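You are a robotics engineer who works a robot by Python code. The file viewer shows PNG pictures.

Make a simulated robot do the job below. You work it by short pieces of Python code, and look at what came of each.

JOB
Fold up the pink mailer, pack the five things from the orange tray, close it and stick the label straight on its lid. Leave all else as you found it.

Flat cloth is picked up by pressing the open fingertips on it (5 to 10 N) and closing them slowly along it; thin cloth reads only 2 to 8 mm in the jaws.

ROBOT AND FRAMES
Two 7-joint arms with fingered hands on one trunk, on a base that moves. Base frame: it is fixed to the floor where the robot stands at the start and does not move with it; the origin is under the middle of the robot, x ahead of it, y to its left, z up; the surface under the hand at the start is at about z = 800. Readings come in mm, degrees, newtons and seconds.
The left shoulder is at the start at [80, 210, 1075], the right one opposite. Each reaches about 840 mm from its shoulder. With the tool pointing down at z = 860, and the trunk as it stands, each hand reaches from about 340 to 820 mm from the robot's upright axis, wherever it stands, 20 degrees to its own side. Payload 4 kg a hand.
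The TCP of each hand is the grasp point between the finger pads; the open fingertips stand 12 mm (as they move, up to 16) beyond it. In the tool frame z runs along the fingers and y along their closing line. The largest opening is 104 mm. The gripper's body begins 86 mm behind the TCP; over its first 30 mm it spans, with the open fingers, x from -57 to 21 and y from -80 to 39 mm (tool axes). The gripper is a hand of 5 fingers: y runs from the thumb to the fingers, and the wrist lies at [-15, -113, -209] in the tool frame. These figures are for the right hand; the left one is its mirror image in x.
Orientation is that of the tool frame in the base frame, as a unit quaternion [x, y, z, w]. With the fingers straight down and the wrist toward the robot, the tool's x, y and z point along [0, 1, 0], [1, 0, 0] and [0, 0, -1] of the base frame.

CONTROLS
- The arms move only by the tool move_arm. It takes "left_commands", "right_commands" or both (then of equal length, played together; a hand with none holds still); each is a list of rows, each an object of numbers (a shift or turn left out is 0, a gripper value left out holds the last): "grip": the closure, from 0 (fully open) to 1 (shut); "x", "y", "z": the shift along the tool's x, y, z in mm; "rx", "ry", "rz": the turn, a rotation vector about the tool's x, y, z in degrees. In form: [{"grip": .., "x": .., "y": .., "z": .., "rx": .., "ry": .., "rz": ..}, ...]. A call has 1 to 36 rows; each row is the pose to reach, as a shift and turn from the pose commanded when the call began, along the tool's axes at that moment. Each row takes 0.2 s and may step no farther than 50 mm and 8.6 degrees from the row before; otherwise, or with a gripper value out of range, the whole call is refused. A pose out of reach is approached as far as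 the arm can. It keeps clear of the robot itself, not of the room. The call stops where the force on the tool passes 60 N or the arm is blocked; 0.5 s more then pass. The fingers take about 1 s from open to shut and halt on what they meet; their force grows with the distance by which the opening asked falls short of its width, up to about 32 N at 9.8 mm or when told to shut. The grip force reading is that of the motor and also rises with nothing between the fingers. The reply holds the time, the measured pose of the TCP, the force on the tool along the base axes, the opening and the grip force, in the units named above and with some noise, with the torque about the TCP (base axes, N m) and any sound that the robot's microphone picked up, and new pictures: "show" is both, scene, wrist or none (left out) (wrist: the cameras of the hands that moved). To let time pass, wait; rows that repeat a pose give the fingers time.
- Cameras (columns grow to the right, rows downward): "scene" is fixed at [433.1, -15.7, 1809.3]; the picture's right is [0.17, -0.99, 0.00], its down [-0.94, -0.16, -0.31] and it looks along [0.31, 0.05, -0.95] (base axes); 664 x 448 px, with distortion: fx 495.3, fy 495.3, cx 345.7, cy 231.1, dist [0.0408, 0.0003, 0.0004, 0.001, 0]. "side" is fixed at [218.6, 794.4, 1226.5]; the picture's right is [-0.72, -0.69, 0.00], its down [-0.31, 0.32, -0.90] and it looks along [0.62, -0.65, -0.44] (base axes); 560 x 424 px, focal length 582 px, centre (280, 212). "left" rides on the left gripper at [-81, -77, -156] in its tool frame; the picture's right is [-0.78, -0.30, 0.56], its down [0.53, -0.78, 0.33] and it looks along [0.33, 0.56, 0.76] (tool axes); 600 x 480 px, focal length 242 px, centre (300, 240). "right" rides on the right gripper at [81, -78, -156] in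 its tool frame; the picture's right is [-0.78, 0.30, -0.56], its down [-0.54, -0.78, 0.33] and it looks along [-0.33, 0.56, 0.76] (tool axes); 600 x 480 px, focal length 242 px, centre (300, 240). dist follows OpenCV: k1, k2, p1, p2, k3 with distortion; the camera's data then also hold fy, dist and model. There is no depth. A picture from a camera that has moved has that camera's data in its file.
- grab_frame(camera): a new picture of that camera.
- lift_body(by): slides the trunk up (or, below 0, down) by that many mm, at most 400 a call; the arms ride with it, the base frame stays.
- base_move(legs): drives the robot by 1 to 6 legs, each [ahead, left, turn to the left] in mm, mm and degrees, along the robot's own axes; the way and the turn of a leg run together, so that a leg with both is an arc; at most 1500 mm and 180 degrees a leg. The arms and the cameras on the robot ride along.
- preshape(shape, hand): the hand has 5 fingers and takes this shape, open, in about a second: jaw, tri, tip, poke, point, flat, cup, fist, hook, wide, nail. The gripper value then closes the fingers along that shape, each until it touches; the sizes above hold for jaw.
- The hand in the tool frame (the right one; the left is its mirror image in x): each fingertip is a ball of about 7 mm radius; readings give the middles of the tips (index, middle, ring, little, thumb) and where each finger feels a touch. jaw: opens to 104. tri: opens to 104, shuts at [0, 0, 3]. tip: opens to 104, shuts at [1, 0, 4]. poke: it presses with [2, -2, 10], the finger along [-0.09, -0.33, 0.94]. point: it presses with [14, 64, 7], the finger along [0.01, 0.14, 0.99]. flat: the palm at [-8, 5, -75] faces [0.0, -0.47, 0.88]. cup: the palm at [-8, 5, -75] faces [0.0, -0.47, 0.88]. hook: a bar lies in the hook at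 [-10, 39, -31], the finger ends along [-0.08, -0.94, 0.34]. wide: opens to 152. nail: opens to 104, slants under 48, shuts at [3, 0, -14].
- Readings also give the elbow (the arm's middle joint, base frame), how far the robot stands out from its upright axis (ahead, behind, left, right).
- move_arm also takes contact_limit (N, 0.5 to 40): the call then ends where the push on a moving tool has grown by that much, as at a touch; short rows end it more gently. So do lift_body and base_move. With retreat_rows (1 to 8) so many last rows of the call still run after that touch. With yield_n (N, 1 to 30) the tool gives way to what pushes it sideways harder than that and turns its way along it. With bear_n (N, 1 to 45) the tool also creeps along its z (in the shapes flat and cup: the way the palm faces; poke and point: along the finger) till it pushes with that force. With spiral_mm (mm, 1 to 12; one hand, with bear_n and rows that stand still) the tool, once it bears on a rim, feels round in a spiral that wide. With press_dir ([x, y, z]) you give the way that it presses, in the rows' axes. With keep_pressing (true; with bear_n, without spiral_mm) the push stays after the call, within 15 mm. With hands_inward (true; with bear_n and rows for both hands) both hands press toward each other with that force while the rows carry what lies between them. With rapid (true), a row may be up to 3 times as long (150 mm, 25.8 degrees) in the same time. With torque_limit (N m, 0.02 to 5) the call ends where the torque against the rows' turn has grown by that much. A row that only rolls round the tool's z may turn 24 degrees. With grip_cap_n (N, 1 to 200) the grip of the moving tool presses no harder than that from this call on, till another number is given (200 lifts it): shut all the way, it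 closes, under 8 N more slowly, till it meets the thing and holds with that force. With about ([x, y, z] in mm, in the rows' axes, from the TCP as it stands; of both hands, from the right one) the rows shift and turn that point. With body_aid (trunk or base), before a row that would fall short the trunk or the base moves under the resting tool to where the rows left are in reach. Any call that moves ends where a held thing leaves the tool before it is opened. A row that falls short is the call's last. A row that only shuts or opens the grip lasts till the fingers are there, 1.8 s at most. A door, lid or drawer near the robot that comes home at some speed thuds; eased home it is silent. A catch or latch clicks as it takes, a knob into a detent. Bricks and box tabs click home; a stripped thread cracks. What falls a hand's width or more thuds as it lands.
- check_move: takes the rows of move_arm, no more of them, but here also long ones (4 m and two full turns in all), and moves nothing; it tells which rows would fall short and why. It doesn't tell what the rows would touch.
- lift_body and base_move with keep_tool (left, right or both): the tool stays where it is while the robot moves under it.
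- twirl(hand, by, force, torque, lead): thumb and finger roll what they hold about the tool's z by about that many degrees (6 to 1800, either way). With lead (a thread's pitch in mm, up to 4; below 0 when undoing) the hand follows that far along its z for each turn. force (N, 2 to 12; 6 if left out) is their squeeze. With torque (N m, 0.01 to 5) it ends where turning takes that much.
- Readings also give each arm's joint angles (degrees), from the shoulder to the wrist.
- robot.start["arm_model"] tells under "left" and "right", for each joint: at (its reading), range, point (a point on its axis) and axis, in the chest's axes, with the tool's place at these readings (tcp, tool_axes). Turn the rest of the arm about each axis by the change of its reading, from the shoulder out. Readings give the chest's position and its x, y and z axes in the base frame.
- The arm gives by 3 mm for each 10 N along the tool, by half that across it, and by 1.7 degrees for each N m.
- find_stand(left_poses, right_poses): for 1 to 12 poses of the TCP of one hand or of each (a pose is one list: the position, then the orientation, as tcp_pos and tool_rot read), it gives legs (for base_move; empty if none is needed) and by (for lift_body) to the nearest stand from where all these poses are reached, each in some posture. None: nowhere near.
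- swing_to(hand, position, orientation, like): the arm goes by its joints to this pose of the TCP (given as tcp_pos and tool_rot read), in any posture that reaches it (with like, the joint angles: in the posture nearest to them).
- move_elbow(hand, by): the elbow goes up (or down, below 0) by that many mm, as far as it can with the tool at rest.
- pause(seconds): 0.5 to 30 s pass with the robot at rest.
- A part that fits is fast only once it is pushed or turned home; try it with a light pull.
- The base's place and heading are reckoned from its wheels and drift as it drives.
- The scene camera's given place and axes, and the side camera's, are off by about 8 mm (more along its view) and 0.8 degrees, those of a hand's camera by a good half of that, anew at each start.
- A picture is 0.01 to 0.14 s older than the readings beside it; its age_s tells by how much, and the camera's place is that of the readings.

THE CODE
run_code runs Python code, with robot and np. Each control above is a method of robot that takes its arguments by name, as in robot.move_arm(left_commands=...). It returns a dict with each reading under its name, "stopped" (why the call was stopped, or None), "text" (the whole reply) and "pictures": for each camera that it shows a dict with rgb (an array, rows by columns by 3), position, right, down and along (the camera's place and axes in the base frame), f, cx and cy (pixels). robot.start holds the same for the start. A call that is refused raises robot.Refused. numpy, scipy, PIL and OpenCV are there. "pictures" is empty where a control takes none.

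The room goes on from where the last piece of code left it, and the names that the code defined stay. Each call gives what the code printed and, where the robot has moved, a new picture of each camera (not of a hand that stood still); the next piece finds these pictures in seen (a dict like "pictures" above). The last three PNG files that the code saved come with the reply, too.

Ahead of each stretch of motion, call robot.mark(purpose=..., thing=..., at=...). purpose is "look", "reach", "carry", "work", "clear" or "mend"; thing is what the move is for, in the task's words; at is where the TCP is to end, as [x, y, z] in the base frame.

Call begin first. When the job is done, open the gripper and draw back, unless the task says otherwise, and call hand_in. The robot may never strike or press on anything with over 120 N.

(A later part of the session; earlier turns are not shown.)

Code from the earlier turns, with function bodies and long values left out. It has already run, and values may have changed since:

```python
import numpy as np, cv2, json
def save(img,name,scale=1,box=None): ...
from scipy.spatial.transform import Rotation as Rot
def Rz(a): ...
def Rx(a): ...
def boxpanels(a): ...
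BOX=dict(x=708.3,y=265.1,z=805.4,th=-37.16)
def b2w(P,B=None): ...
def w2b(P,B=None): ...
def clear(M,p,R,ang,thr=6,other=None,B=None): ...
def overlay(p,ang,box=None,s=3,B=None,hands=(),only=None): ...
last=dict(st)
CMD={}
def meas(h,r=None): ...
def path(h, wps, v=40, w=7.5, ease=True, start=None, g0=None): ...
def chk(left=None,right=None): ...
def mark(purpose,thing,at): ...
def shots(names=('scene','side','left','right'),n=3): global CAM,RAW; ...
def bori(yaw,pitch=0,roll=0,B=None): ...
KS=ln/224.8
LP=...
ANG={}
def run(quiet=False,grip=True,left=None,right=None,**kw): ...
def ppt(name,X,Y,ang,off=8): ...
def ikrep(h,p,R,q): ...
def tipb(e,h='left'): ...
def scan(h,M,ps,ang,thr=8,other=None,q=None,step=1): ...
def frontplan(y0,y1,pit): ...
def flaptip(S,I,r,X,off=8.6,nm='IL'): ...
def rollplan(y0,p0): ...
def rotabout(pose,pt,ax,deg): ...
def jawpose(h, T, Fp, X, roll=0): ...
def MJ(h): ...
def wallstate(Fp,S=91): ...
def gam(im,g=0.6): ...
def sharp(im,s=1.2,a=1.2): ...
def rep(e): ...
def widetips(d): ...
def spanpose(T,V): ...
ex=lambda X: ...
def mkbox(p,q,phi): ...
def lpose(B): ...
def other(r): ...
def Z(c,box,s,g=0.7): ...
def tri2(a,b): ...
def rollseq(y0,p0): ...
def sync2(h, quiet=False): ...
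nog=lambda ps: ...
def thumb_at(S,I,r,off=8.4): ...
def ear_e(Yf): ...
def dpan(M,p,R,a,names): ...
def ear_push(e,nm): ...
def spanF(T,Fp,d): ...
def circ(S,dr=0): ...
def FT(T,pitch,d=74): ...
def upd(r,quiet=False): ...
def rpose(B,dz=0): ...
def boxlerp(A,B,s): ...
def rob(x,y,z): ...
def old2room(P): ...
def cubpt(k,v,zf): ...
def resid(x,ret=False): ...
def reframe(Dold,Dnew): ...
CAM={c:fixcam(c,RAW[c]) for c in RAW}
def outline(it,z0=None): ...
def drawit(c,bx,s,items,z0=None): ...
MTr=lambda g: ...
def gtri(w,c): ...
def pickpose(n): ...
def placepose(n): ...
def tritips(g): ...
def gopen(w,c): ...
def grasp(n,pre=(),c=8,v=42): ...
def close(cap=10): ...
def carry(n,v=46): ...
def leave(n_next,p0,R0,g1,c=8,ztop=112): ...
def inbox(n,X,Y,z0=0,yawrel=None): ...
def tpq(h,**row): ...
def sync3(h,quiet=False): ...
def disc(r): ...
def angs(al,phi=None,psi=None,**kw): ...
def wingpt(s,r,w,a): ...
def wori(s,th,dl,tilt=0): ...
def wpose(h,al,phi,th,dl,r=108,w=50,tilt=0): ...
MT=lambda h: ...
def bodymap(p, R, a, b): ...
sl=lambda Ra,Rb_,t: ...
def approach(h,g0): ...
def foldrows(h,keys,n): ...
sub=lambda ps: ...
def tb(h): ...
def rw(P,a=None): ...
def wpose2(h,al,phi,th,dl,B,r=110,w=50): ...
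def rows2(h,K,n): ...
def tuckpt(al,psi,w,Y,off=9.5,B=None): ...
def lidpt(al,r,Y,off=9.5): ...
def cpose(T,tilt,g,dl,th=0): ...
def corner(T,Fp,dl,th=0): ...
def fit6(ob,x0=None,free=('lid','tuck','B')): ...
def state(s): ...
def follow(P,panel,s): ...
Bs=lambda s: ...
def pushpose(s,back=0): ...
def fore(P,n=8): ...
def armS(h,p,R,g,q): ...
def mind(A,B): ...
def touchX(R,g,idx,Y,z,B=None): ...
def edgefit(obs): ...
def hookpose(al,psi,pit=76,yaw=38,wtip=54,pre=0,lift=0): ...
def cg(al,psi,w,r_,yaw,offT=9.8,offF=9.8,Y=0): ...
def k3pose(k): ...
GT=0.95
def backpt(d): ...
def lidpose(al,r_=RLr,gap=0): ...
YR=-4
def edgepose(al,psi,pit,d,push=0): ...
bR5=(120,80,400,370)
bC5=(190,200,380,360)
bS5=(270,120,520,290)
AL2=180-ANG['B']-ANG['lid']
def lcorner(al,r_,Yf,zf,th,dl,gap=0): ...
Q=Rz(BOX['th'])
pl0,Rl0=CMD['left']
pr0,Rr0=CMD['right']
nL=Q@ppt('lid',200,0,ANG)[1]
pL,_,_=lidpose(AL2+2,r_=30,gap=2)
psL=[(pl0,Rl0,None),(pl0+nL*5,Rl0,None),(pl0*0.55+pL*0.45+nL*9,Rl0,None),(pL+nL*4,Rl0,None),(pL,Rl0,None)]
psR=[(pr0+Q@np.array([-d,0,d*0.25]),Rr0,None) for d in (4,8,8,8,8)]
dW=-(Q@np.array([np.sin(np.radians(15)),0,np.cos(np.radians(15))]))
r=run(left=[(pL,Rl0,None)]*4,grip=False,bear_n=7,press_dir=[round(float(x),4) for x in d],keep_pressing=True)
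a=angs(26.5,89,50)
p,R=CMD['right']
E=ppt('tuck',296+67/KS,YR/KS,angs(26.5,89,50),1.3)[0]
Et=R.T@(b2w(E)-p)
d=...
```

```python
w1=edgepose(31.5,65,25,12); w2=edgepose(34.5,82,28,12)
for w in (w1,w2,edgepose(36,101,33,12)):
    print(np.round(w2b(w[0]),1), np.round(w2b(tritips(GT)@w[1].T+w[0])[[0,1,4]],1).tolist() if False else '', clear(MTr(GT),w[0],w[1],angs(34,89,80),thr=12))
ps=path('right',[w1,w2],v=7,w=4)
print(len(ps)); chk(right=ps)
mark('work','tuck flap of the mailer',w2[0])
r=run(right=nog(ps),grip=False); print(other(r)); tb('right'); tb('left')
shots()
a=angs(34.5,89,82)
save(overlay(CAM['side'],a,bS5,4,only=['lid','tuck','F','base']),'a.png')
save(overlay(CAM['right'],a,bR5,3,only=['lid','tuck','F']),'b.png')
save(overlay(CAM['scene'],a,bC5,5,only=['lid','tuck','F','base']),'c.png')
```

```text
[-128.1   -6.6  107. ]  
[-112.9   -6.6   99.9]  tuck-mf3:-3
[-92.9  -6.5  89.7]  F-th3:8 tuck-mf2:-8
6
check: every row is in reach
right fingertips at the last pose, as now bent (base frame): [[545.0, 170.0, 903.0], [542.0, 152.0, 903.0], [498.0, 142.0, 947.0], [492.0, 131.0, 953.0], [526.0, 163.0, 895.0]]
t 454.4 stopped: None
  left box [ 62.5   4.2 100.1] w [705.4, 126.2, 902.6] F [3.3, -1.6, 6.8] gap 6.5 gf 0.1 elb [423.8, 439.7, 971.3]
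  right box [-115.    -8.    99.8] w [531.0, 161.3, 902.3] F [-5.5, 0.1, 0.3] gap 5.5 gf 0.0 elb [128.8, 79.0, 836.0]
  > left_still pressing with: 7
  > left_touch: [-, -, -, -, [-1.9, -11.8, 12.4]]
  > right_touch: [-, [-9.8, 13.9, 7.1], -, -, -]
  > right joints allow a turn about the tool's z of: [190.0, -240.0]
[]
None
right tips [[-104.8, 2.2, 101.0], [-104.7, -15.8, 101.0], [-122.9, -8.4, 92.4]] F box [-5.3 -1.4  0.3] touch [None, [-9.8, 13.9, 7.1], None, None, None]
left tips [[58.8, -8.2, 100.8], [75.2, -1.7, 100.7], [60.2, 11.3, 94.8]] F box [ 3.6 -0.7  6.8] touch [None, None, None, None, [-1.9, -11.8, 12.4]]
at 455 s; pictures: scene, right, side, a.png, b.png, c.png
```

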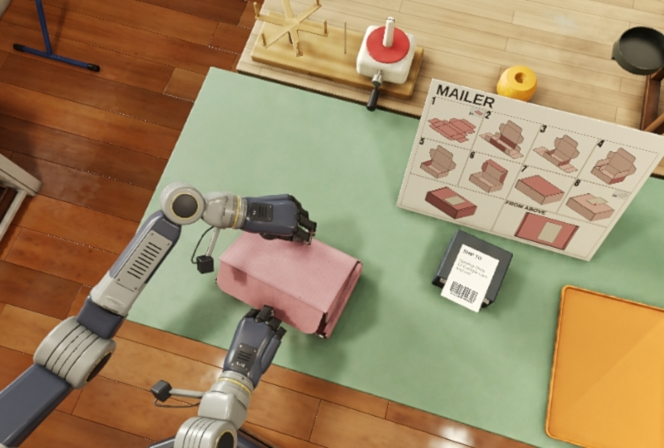

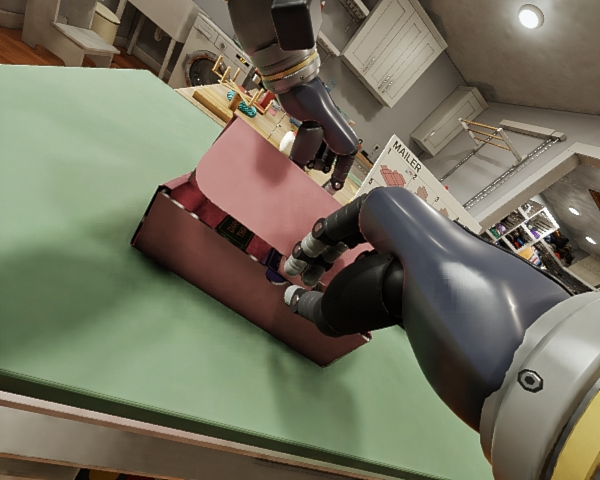

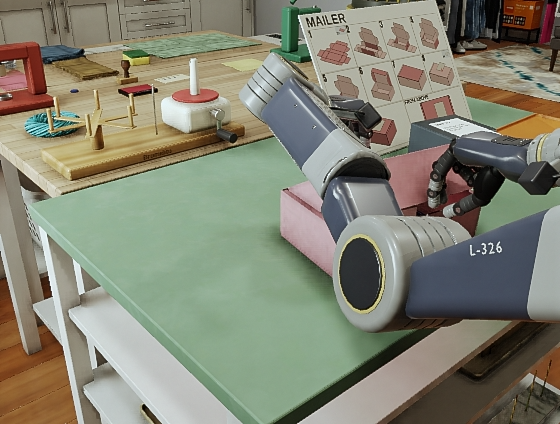

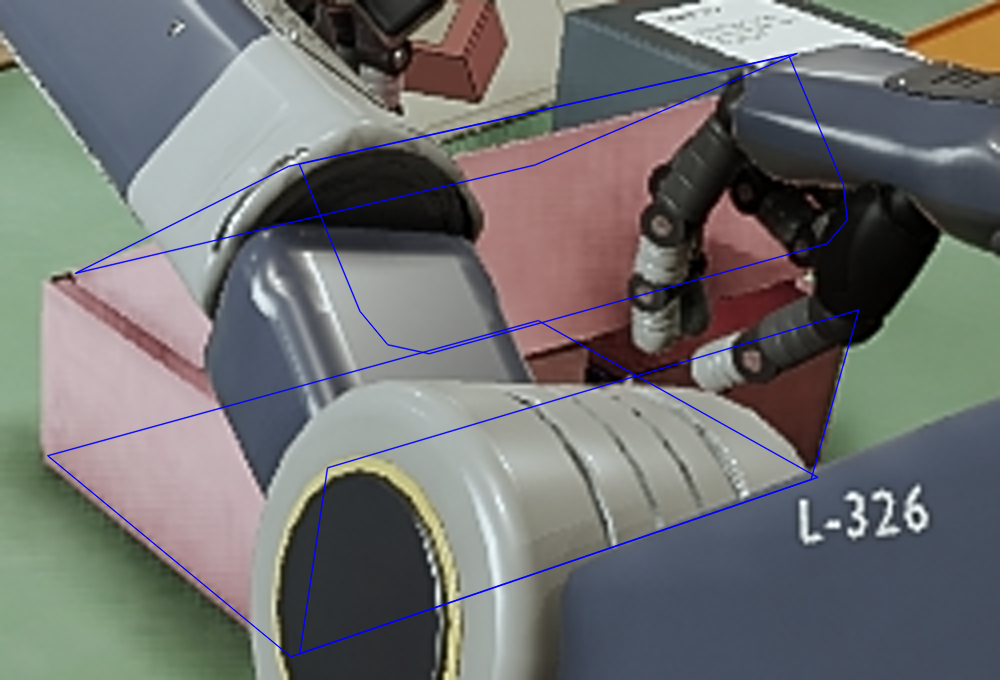

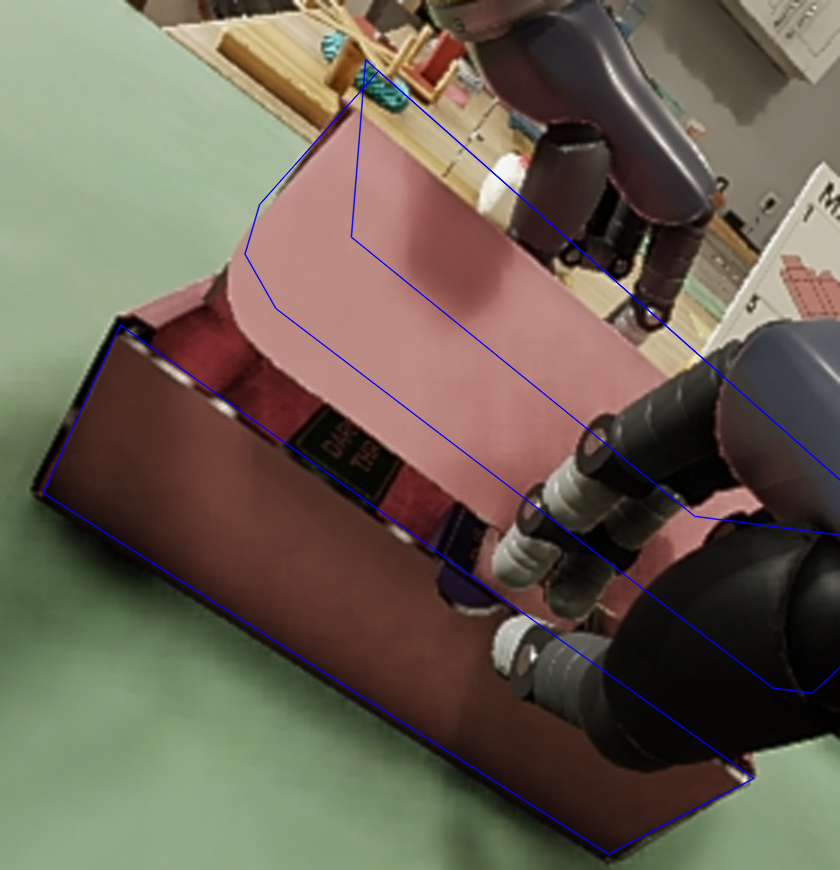

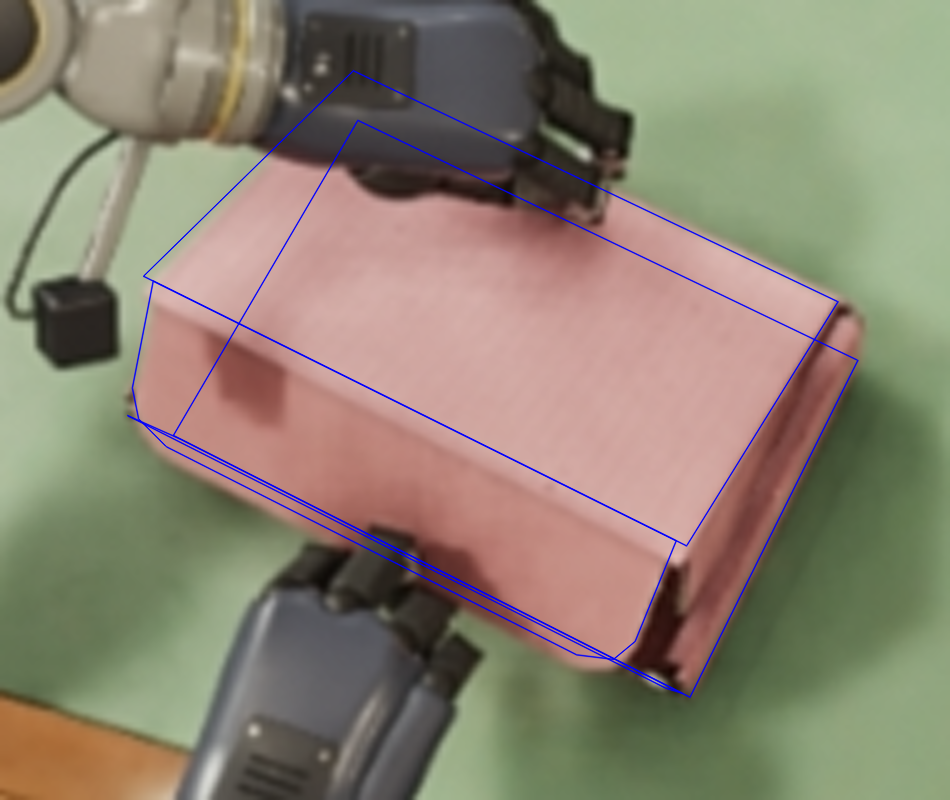

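```python
print({k:v for k,v in LP.items()})
e=edgefit([('right',bR5,3,(350,420)),('right',bR5,3,(450,487)),('side',bS5,4,(570,342)),('side',bS5,4,(750,287)),('scene',bC5,5,(250,503)),('scene',bC5,5,(520,640))])
c=edgefit([('right',bR5,3,(400,152)),('right',bR5,3,(600,322)),('side',bS5,4,(600,126)),('scene',bC5,5,(250,358)),('scene',bC5,5,(600,525))])
print('al',np.degrees(np.arctan2(c[1]-73.5,79-c[0])),'len',np.hypot(c[1]-73.5,79-c[0]),'tuck',np.linalg.norm(e-c),np.degrees(np.arctan2(c[1]-e[1],c[0]-e[0])))
p,R=meas('right'); print('touch box',w2b(p+R@np.array([-9.8,13.9,7.1])))
```

```text
{'sLF': ('base', -40.5, 112.4), 'sLB': ('base', 40.5, 112.4), 'sRF': ('base', -40.5, -112.4), 'sRB': ('base', 40.5, -112.4), 'iLF': ('IL', -71, 267), 'iLB': ('IL', 71, 267), 'iRF': ('IR', -71, -267), 'iRB': ('IR', 71, -267), 'wR': ('wR', 268, -171), 'wL': ('wL', 268, 171), 'wL2': ('wL', 213, 171), 'wR2': ('wR', 213, -171), 'eLF': ('eFL', -130, 188), 'eLB': ('eBL', 130, 188), 'eRF': ('eFR', -130, -188), 'eRB': ('eBR', 130, -188), 'eLF2': ('eFL', -143, 163), 'eLB2': ('eBL', 143, 163), 'eRF2': ('eFR', -143, -163), 'eRB2': ('eBR', 143, -163), 'eLF0': ('eFL', -80, 188), 'eLB0': ('eBL', 80, 188), 'eRF0': ('eFR', -80, -188), 'eRB0': ('eBR', 80, -188), 'nL': ('F', -148.5, 10.5), 'nR': ('F', -148.5, -10.5), 'fL': ('F', -148.5, 115.5), 'fR': ('F', -148.5, -115.5), 'bL': ('B', 148, 115.5), 'bR': ('B', 148, -115.5), 'lidL': ('lid', 296, 108), 'lidR': ('lid', 296, -108), 'hL': ('lid', 149, 108), 'hR': ('lid', 149, -108), 'tL': ('tuck', 363, 85), 'tR': ('tuck', 363, -85), 'oLF': ('SL', -77.5, 191), 'oLB': ('SL', 77.5, 191), 'oRF': ('SR', -77.5, -191), 'oRB': ('SR', 77.5, -191), 'FL': ('base', -78, 116.5), 'FR': ('base', -78, -116.5), 'BL': ('base', 78, 116.5), 'BR': ('base', 78, -116.5), 'spot': ('base',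 45, -52), 'spot2': ('IR', 18.5, -218.5), 'aLF': ('SL', -77.5, 119.5), 'aLB': ('SL', 77.5, 119.5), 'aRF': ('SR', -77.5, -119.5), 'aRB': ('SR', 77.5, -119.5), 'pRF': ('PR', -74, -197), 'pLF': ('PL', -74, 197), 'cFL': ('base', -77.5, 120), 'cFR': ('base', -77.5, -120), 'cBL': ('base', 77.5, 120), 'tLc': ('tuck', 363, 78), 'tRc': ('tuck', 363, -78), 'sBL': ('SL', 77.5, 191), 'sFR': ('SR', -77.5, -191)}
[-95.5  99. ] [-1.7  0.3  0.8  1.7 -0.1 -0.1]
[-51.9 148.1] [-0.8 -0.2  1.9 -1.   0.3]
al 29.687134304855697 len 150.66810666605343 tuck 65.6916194989655 48.37821616244287
touch box [-98.3 -15.8 100. ]
at 455 s; pictures: none, as the robot has not moved
```

```python
ANG['lid']=180-ANG['B']-29.7; ANG['tuck']=78
p0,R0=CMD['right']; tipc=np.array([0,10,3.5]); c0=w2b(p0+R0@tipc)
def rp(dx,dz,pit):
    R=bori(7,pit,0); return b2w(c0+[dx,0,dz])-R@tipc,R,GT
w1=rp(10.8,-8.3,29); w2=rp(23.4,-12.8,30)
for w,ps_ in ((w1,90),(w2,102)): print(np.round(w2b(w[0]),1),clear(MTr(GT),w[0],w[1],angs(29.7,89,ps_),thr=12))
ps=path('right',[w1,w2],v=6,w=4)
mark('work','tuck flap of the mailer',w2[0])
r=run(right=nog(ps),grip=False); print(other(r)); tb('right'); tb('left')
shots()
a=angs(29.7,89,101)
save(overlay(CAM['side'],a,bS5,4,only=['lid','tuck','F','base']),'a.png')
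save(overlay(CAM['right'],a,bR5,3,only=['lid','tuck','F']),'b.png')
save(overlay(CAM['scene'],a,bC5,5,only=['lid','tuck','F','base']),'c.png')
```

```text
[-102.1   -6.6   91.4] tuck-mf3:-3
[-89.4  -6.6  86.8] F-th3:4 tuck-mf3:-2
t 456.3 stopped: None
  left box [ 63.9   3.6 102.6] w [706.6, 125.3, 905.1] F [4.8, -3.3, 6.4] gap 5.8 gf 0.1 elb [421.7, 438.1, 974.3]
  right box [-90.4  -6.9  86.2] w [555.0, 155.8, 888.7] F [-2.5, 2.4, 1.6] gap 6.1 gf 0.1 elb [127.5, 82.2, 831.3]
  > left_still pressing with: 7
  > left_touch: [-, -, -, -, [-3.1, -12.9, 12.3]]
  > right_touch: [-, [-8.6, 32.0, 0.1], -, -, -]
  > right joints allow a turn about the tool's z of: [180.0, -240.0]
[]
None
right tips [[-80.2, 3.2, 87.8], [-77.1, -13.0, 88.4], [-98.0, -7.4, 78.4]] F box [-3.   1.7  1.6] touch [None, [-8.6, 32.0, 0.1], None, None, None]
left tips [[60.2, -8.8, 103.2], [76.6, -2.2, 103.2], [60.2, 10.2, 95.6]] F box [ 5.5 -1.9  6.4] touch [None, None, None, None, [-3.1, -12.9, 12.3]]
at 456 s; pictures: scene, right, side, a.png, b.png, c.png
```

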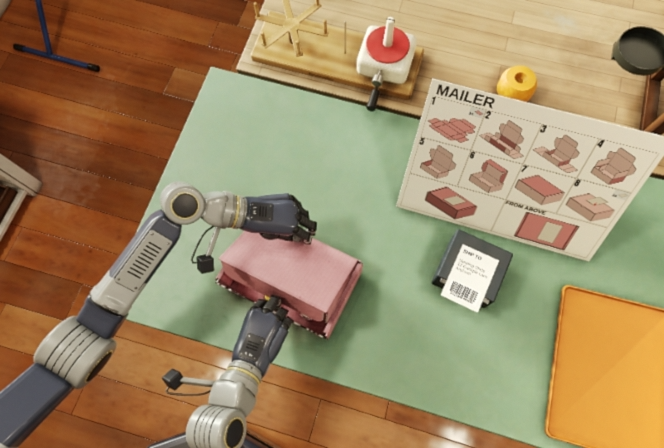

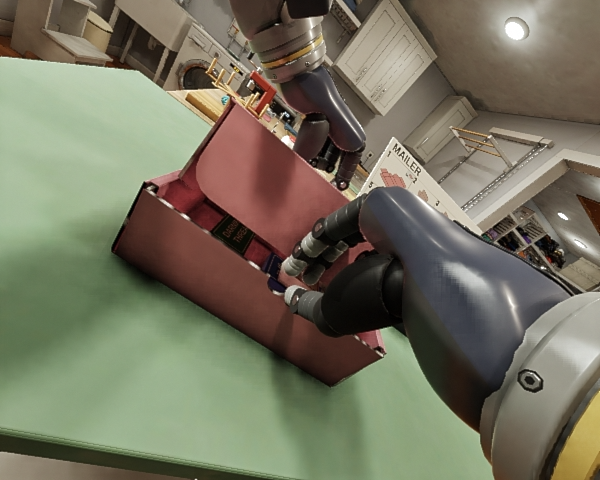

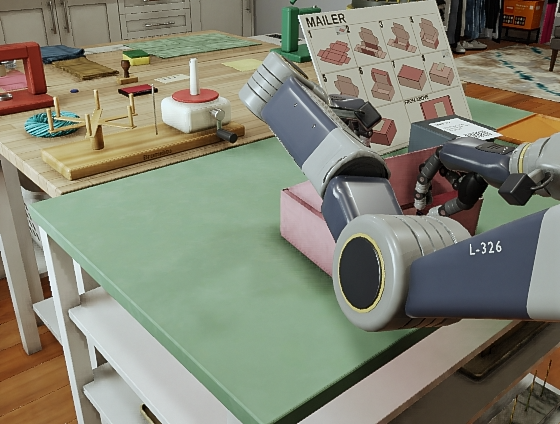

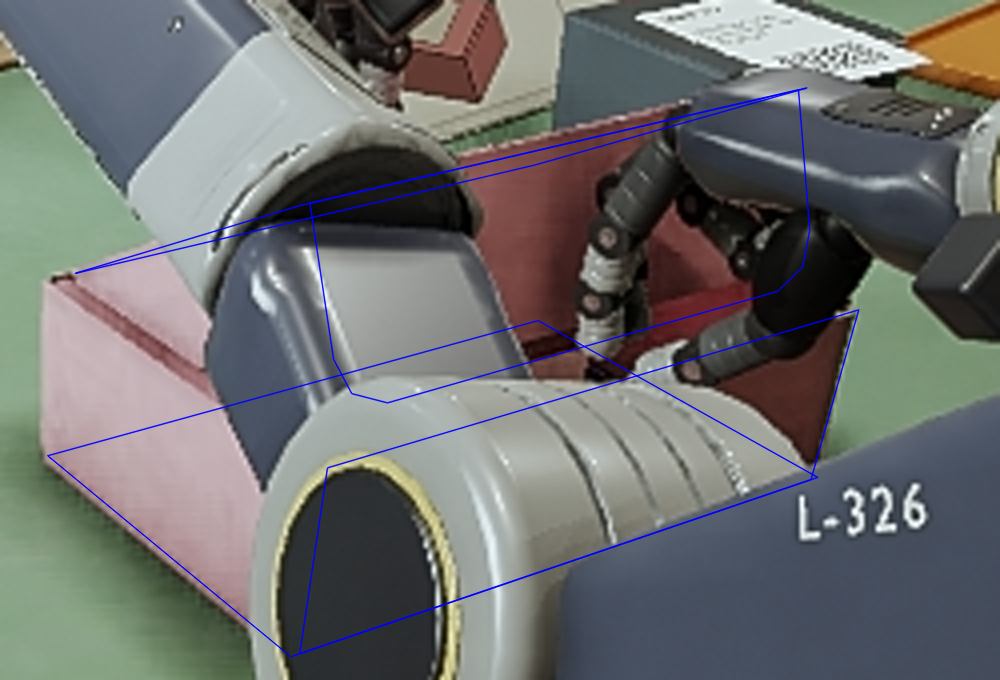

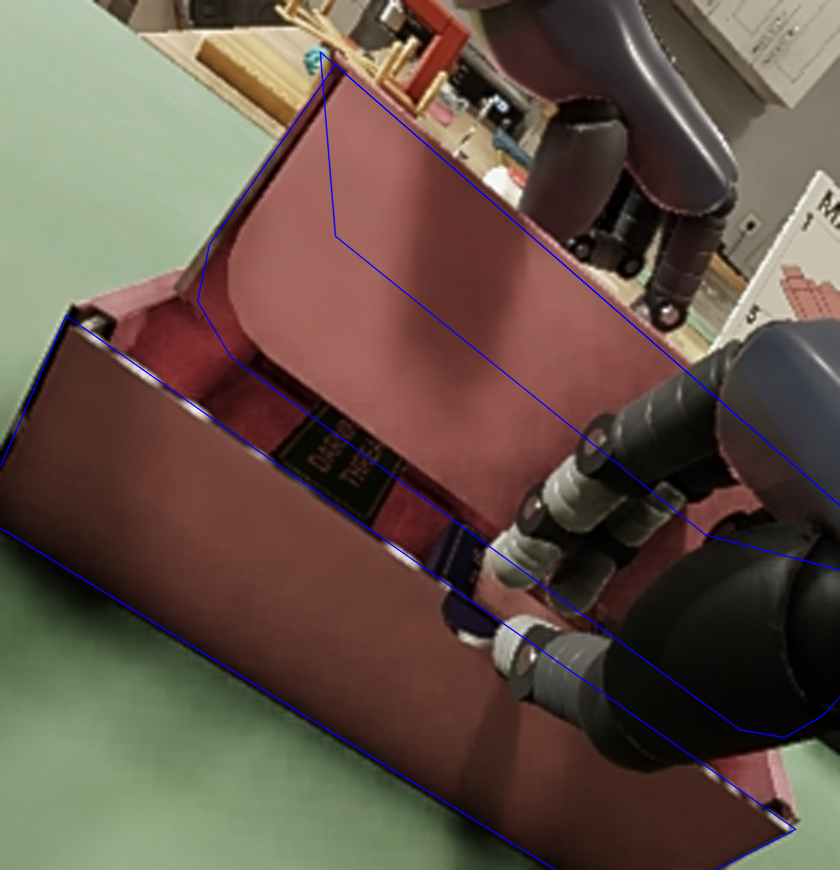

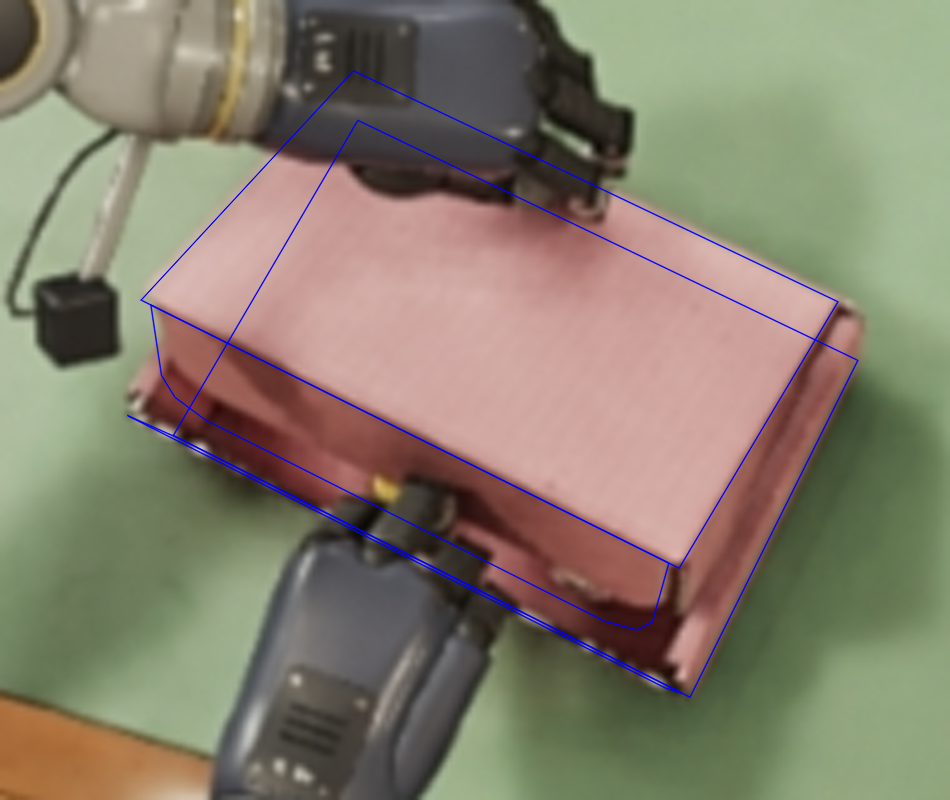

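```python
e=edgefit([('right',bR5,3,(350,421)),('right',bR5,3,(450,497)),('side',bS5,4,(550,340)),('side',bS5,4,(720,288)),('scene',bC5,5,(250,423)),('scene',bC5,5,(560,570))])
c=edgefit([('right',bR5,3,(400,110)),('right',bR5,3,(600,280)),('side',bS5,4,(600,122)),('scene',bC5,5,(250,352)),('scene',bC5,5,(600,524))])
print('al',np.degrees(np.arctan2(c[1]-73.5,79-c[0])),'len',np.hypot(c[1]-73.5,79-c[0]),'tuck',np.linalg.norm(e-c),np.degrees(np.arctan2(c[1]-e[1],c[0]-e[0])))
p,R=meas('right'); print('touch box',w2b(p+R@np.array([-8.6,32,0.1])))
print(np.round(np.array(last['right_fingertips']),1)); print(np.round(tritips(0.95),1))
save(Z('left',(0,0,600,480),2,0.7),'a.png')
save(Z('right',(100,80,400,400),3,0.55),'b.png')
```

```text
[-66.3  84. ] [ 0.1 -0.5 -0.1  0.9 -0.8  0.7]
[-51.2 150.3] [-1.   0.5  1.2 -0.5 -0.1]
al 30.522721884200227 len 151.1267664419591 tuck 67.96482356724576 77.14495315808567
touch box [-61.8 -12.1 102.1]
[[  8.9  10.6   4.2]
 [ -7.6  11.9   4.4]
 [-25.2  -7.  -54.5]
 [-37.   -8.  -61.9]
 [  0.5 -10.5   2.9]]
[[  9.    9.6   3.7]
 [ -9.5   9.3   4. ]
 [-24.6  -8.  -57.8]
 [-36.   -8.5 -61.7]
 [  0.   -9.7   3.1]]
at 456 s; pictures: a.png, b.png
```

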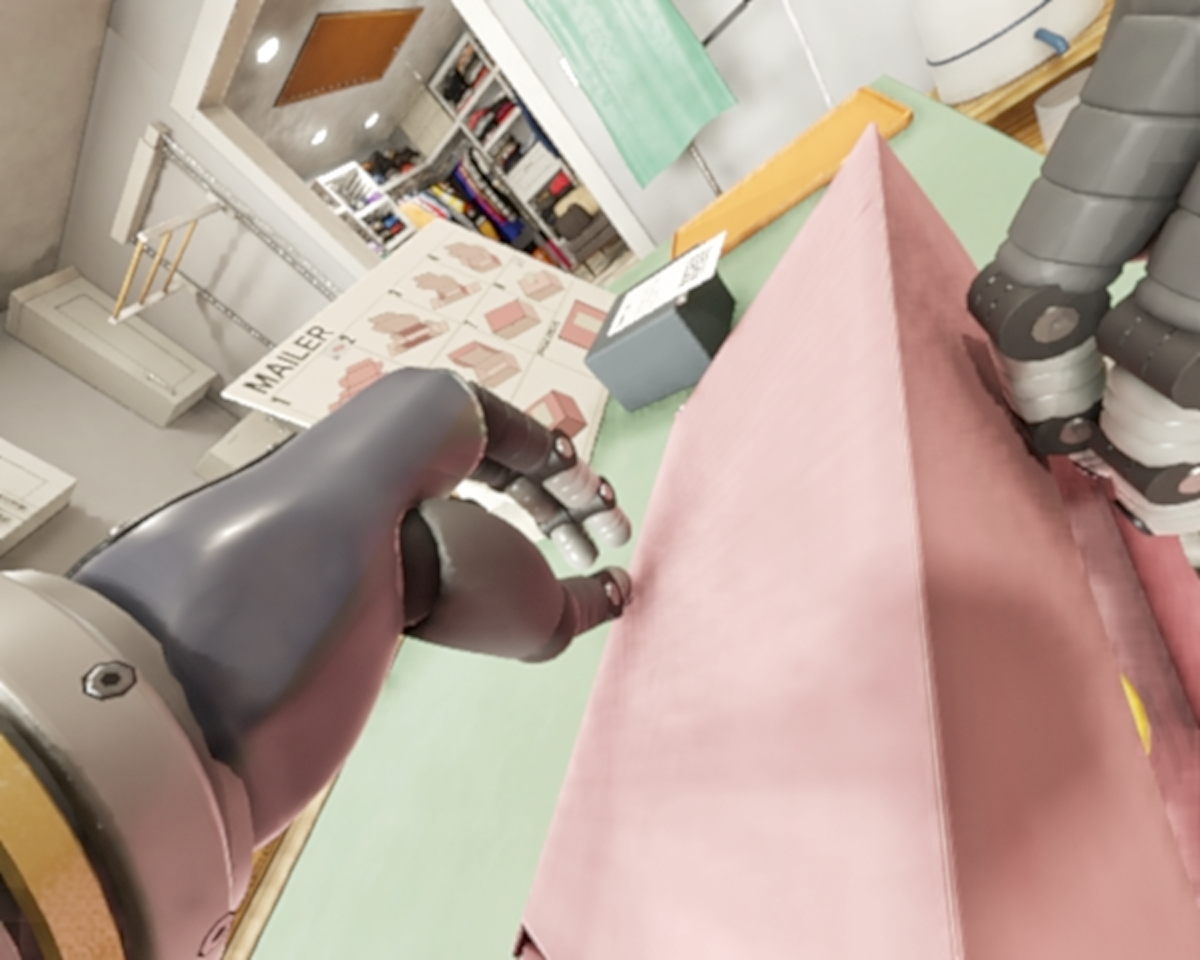

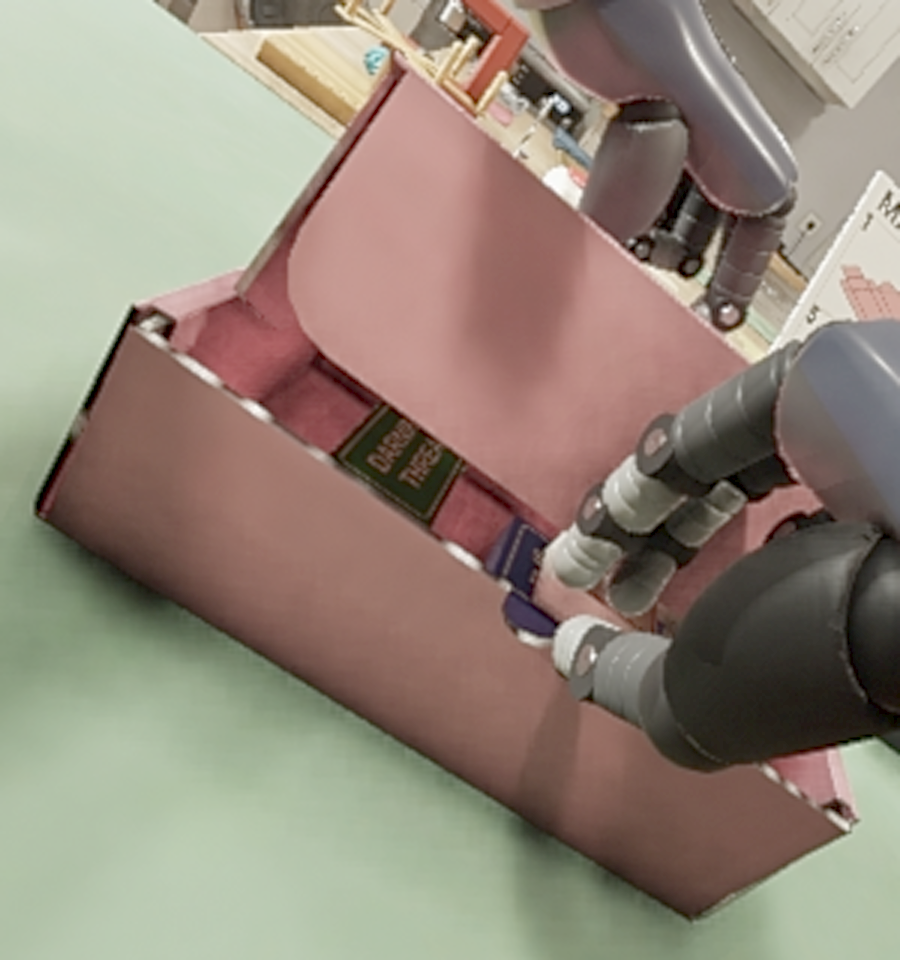

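```python
sync3('left'); sync3('right')
pl,Rl=CMD['left']; pr,Rr=CMD['right']
Bx=Rz(BOX['th'])
L=[(pl+Bx@np.array([0,0,-7.5*t]),Rl,None) for t in (0.1,0.25,0.45,0.65,0.85,1)]
Rr_=[(pr+Bx@np.array([-5*t,0,1*t]),Rr,None) for t in (0.3,0.7,1,1,1,1)]
mark('work','lid of the mailer',L[-1][0])
r=run(left=L,right=Rr_,grip=False); print(other(r)); tb('right'); tb('left')
shots()
a=angs(23,89,98)
save(overlay(CAM['side'],a,bS5,4,only=['lid','tuck','F','base']),'a.png')
save(overlay(CAM['right'],a,bR5,3,only=['lid','tuck','F']),'b.png')
save(overlay(CAM['scene'],a,bC5,5,only=['lid','tuck','F','base']),'c.png')
```

```text
left cmd-meas [-1.5  1.7 -4.2] deg 0.42 cmd-record [ 0.3 -1.  -2.2] 0.48
right cmd-meas [1.2 0.2 0.4] deg 0.34 cmd-record [ 0.2  0.1 -0.2] 0.01
t 458.0 stopped: None
  left box [ 64.    5.7 100.6] w [707.2, 127.3, 903.1] F [3.2, 0.6, 12.3] gap 7.5 gf 0.1 elb [421.7, 438.2, 977.3]
  right box [-95.3  -7.4  87.4] w [550.1, 156.7, 889.9] F [-3.1, 2.3, 0.1] gap 5.6 gf 0.1 elb [125.9, 79.4, 833.2]
  > left_touch: [-, -, -, -, [-4.4, -12.1, 11.5]]
  > right_touch: [-, [-9.0, 29.0, -0.4], -, -, -]
  > left joints allow a turn about the tool's z of: [20.0, -140.0]
  > right joints allow a turn about the tool's z of: [180.0, -240.0]
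[]
None
right tips [[-85.2, 2.8, 89.0], [-85.0, -14.7, 88.4], [-103.0, -7.8, 79.7]] F box [-3.6  1.4  0.1] touch [None, [-9.0, 29.0, -0.4], None, None, None]
left tips [[60.3, -6.7, 101.2], [76.7, -0.1, 101.2], [60.4, 12.5, 95.3]] F box [ 2.9  1.4 12.3] touch [None, None, None, None, [-4.4, -12.1, 11.5]]
at 458 s; pictures: scene, right, side, a.png, b.png, c.png
```

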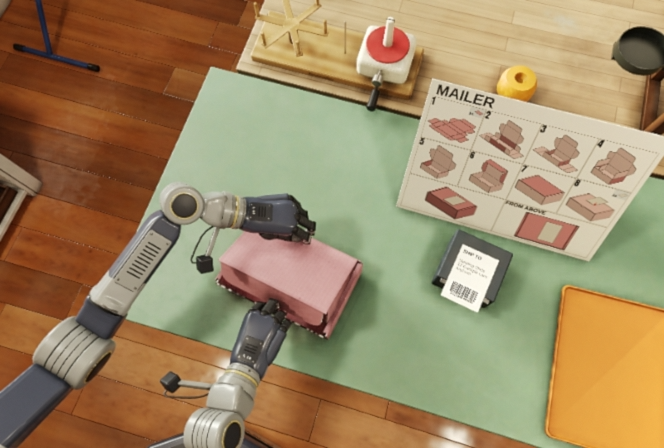

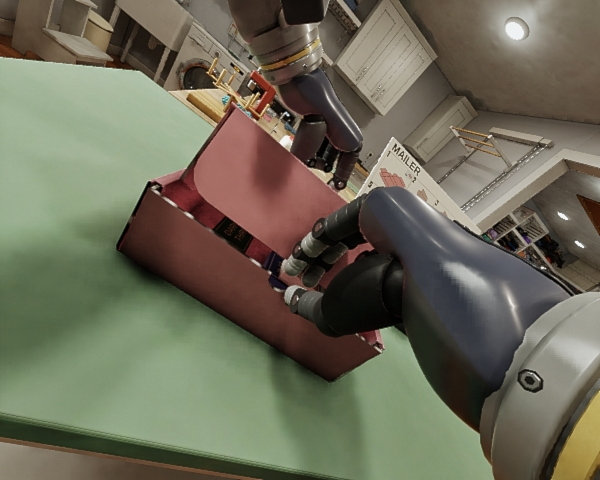

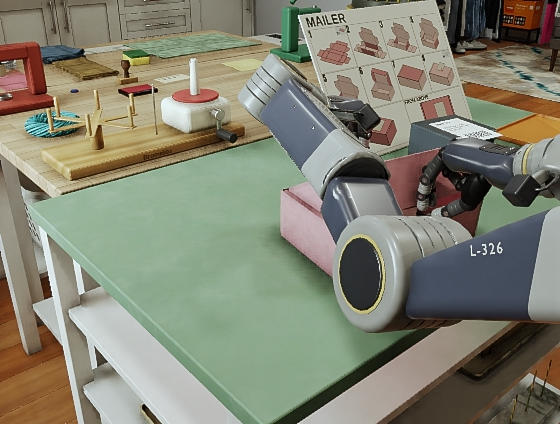

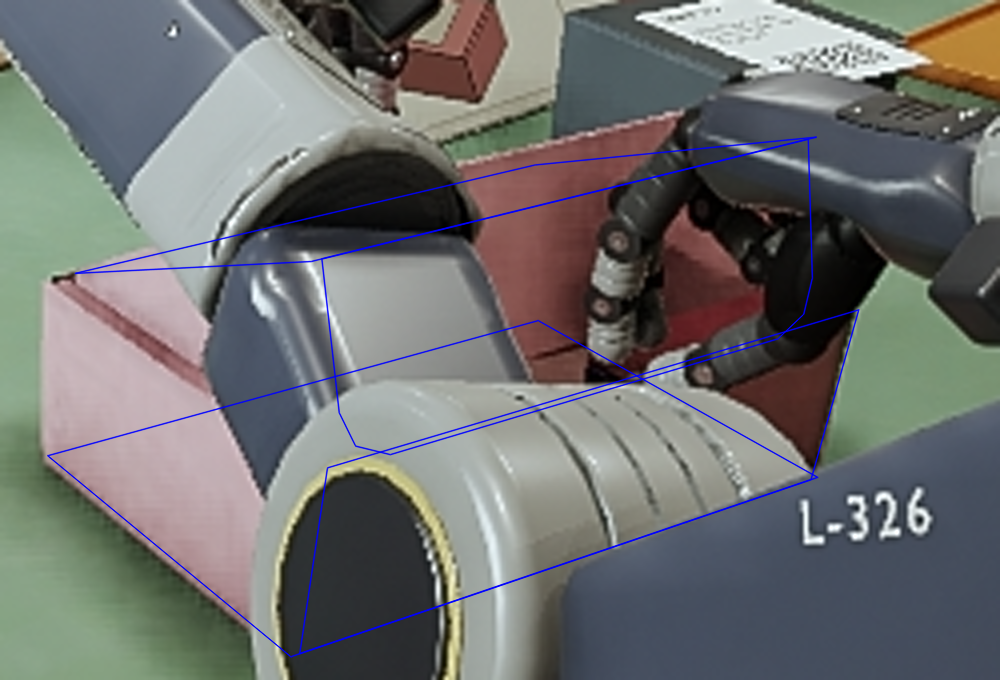

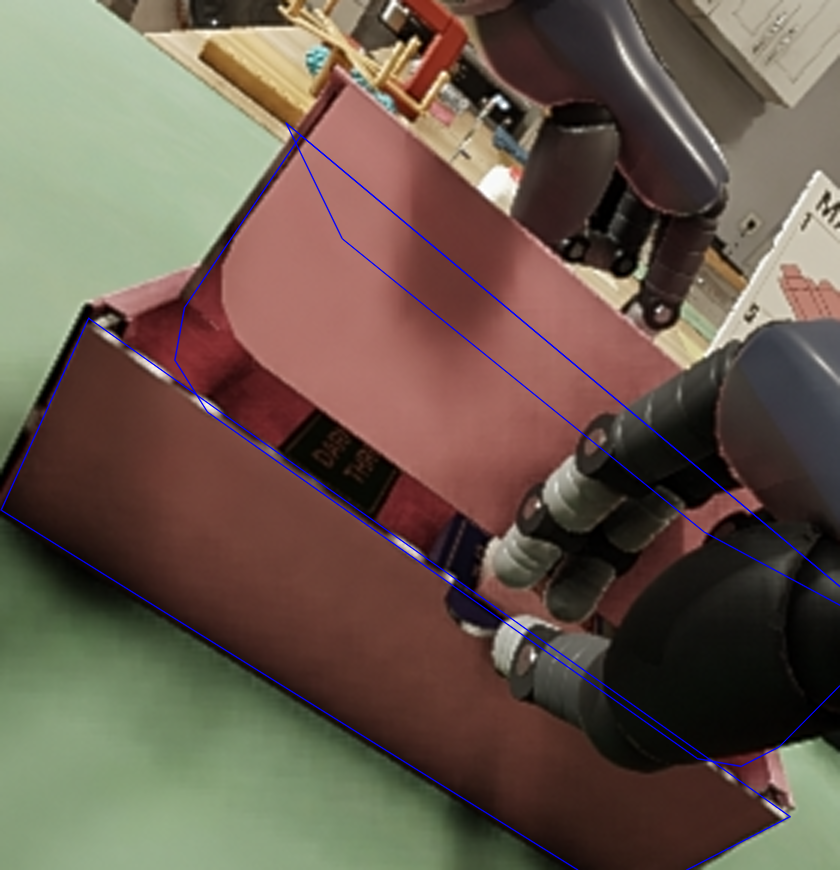

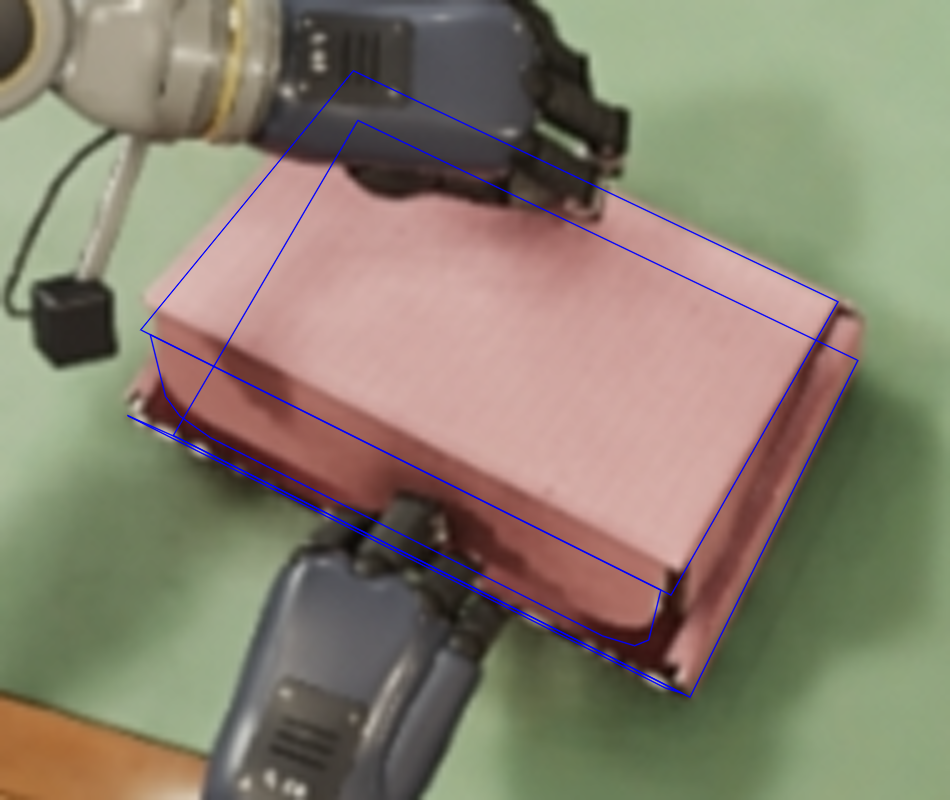

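```python
pl,Rl=CMD['left']; pr,Rr=CMD['right']
ts=(0.15,0.35,0.55,0.75,0.9,1)
L=[(pl+Bx@np.array([-1*t,0,-10*t]),Rl,None) for t in ts]
Rr_=[(pr+Bx@np.array([0,0,-5.5*t]),Rr,None) for t in ts]
mark('work','lid of the mailer',L[-1][0])
r=run(left=L,right=Rr_,grip=False); print(other(r)); tb('right'); tb('left')
shots()
a=angs(23,89,98)
save(overlay(CAM['side'],a,bS5,4,only=['lid','tuck','F','base']),'a.png')
save(overlay(CAM['right'],a,bR5,3,only=['lid','tuck','F']),'b.png')
save(overlay(CAM['scene'],a,bC5,5,only=['lid','tuck','F','base']),'c.png')
```

```text
t 459.7 stopped: None
  left box [63.8  6.1 97.1] w [707.1, 127.7, 899.6] F [3.8, 2.3, 21.0] gap 5.6 gf 0.0 elb [416.0, 441.5, 972.5]
  right box [-94.8  -7.8  82. ] w [550.5, 156.1, 884.5] F [-3.4, 0.9, -0.3] gap 5.8 gf 0.0 elb [118.1, 82.3, 832.6]
  > left_touch: [-, -, -, -, [-1.5, -9.2, 11.3]]
  > right_touch: [-, [-8.3, 29.7, 0.3], -, -, -]
  > left joints allow a turn about the tool's z of: [20.0, -140.0]
  > right joints allow a turn about the tool's z of: [180.0, -240.0]
[]
None
right tips [[-84.6, 2.3, 83.6], [-84.2, -14.2, 83.3], [-102.5, -8.3, 74.3]] F box [-3.5 -0.  -0.3] touch [None, [-8.3, 29.7, 0.3], None, None, None]
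left tips [[60.1, -6.3, 97.8], [76.5, 0.2, 97.9], [62.3, 11.5, 93.0]] F box [ 3.1  3.2 21. ] touch [None, None, None, None, [-1.5, -9.2, 11.3]]
at 460 s; pictures: scene, right, left, side, a.png, b.png, c.png
```

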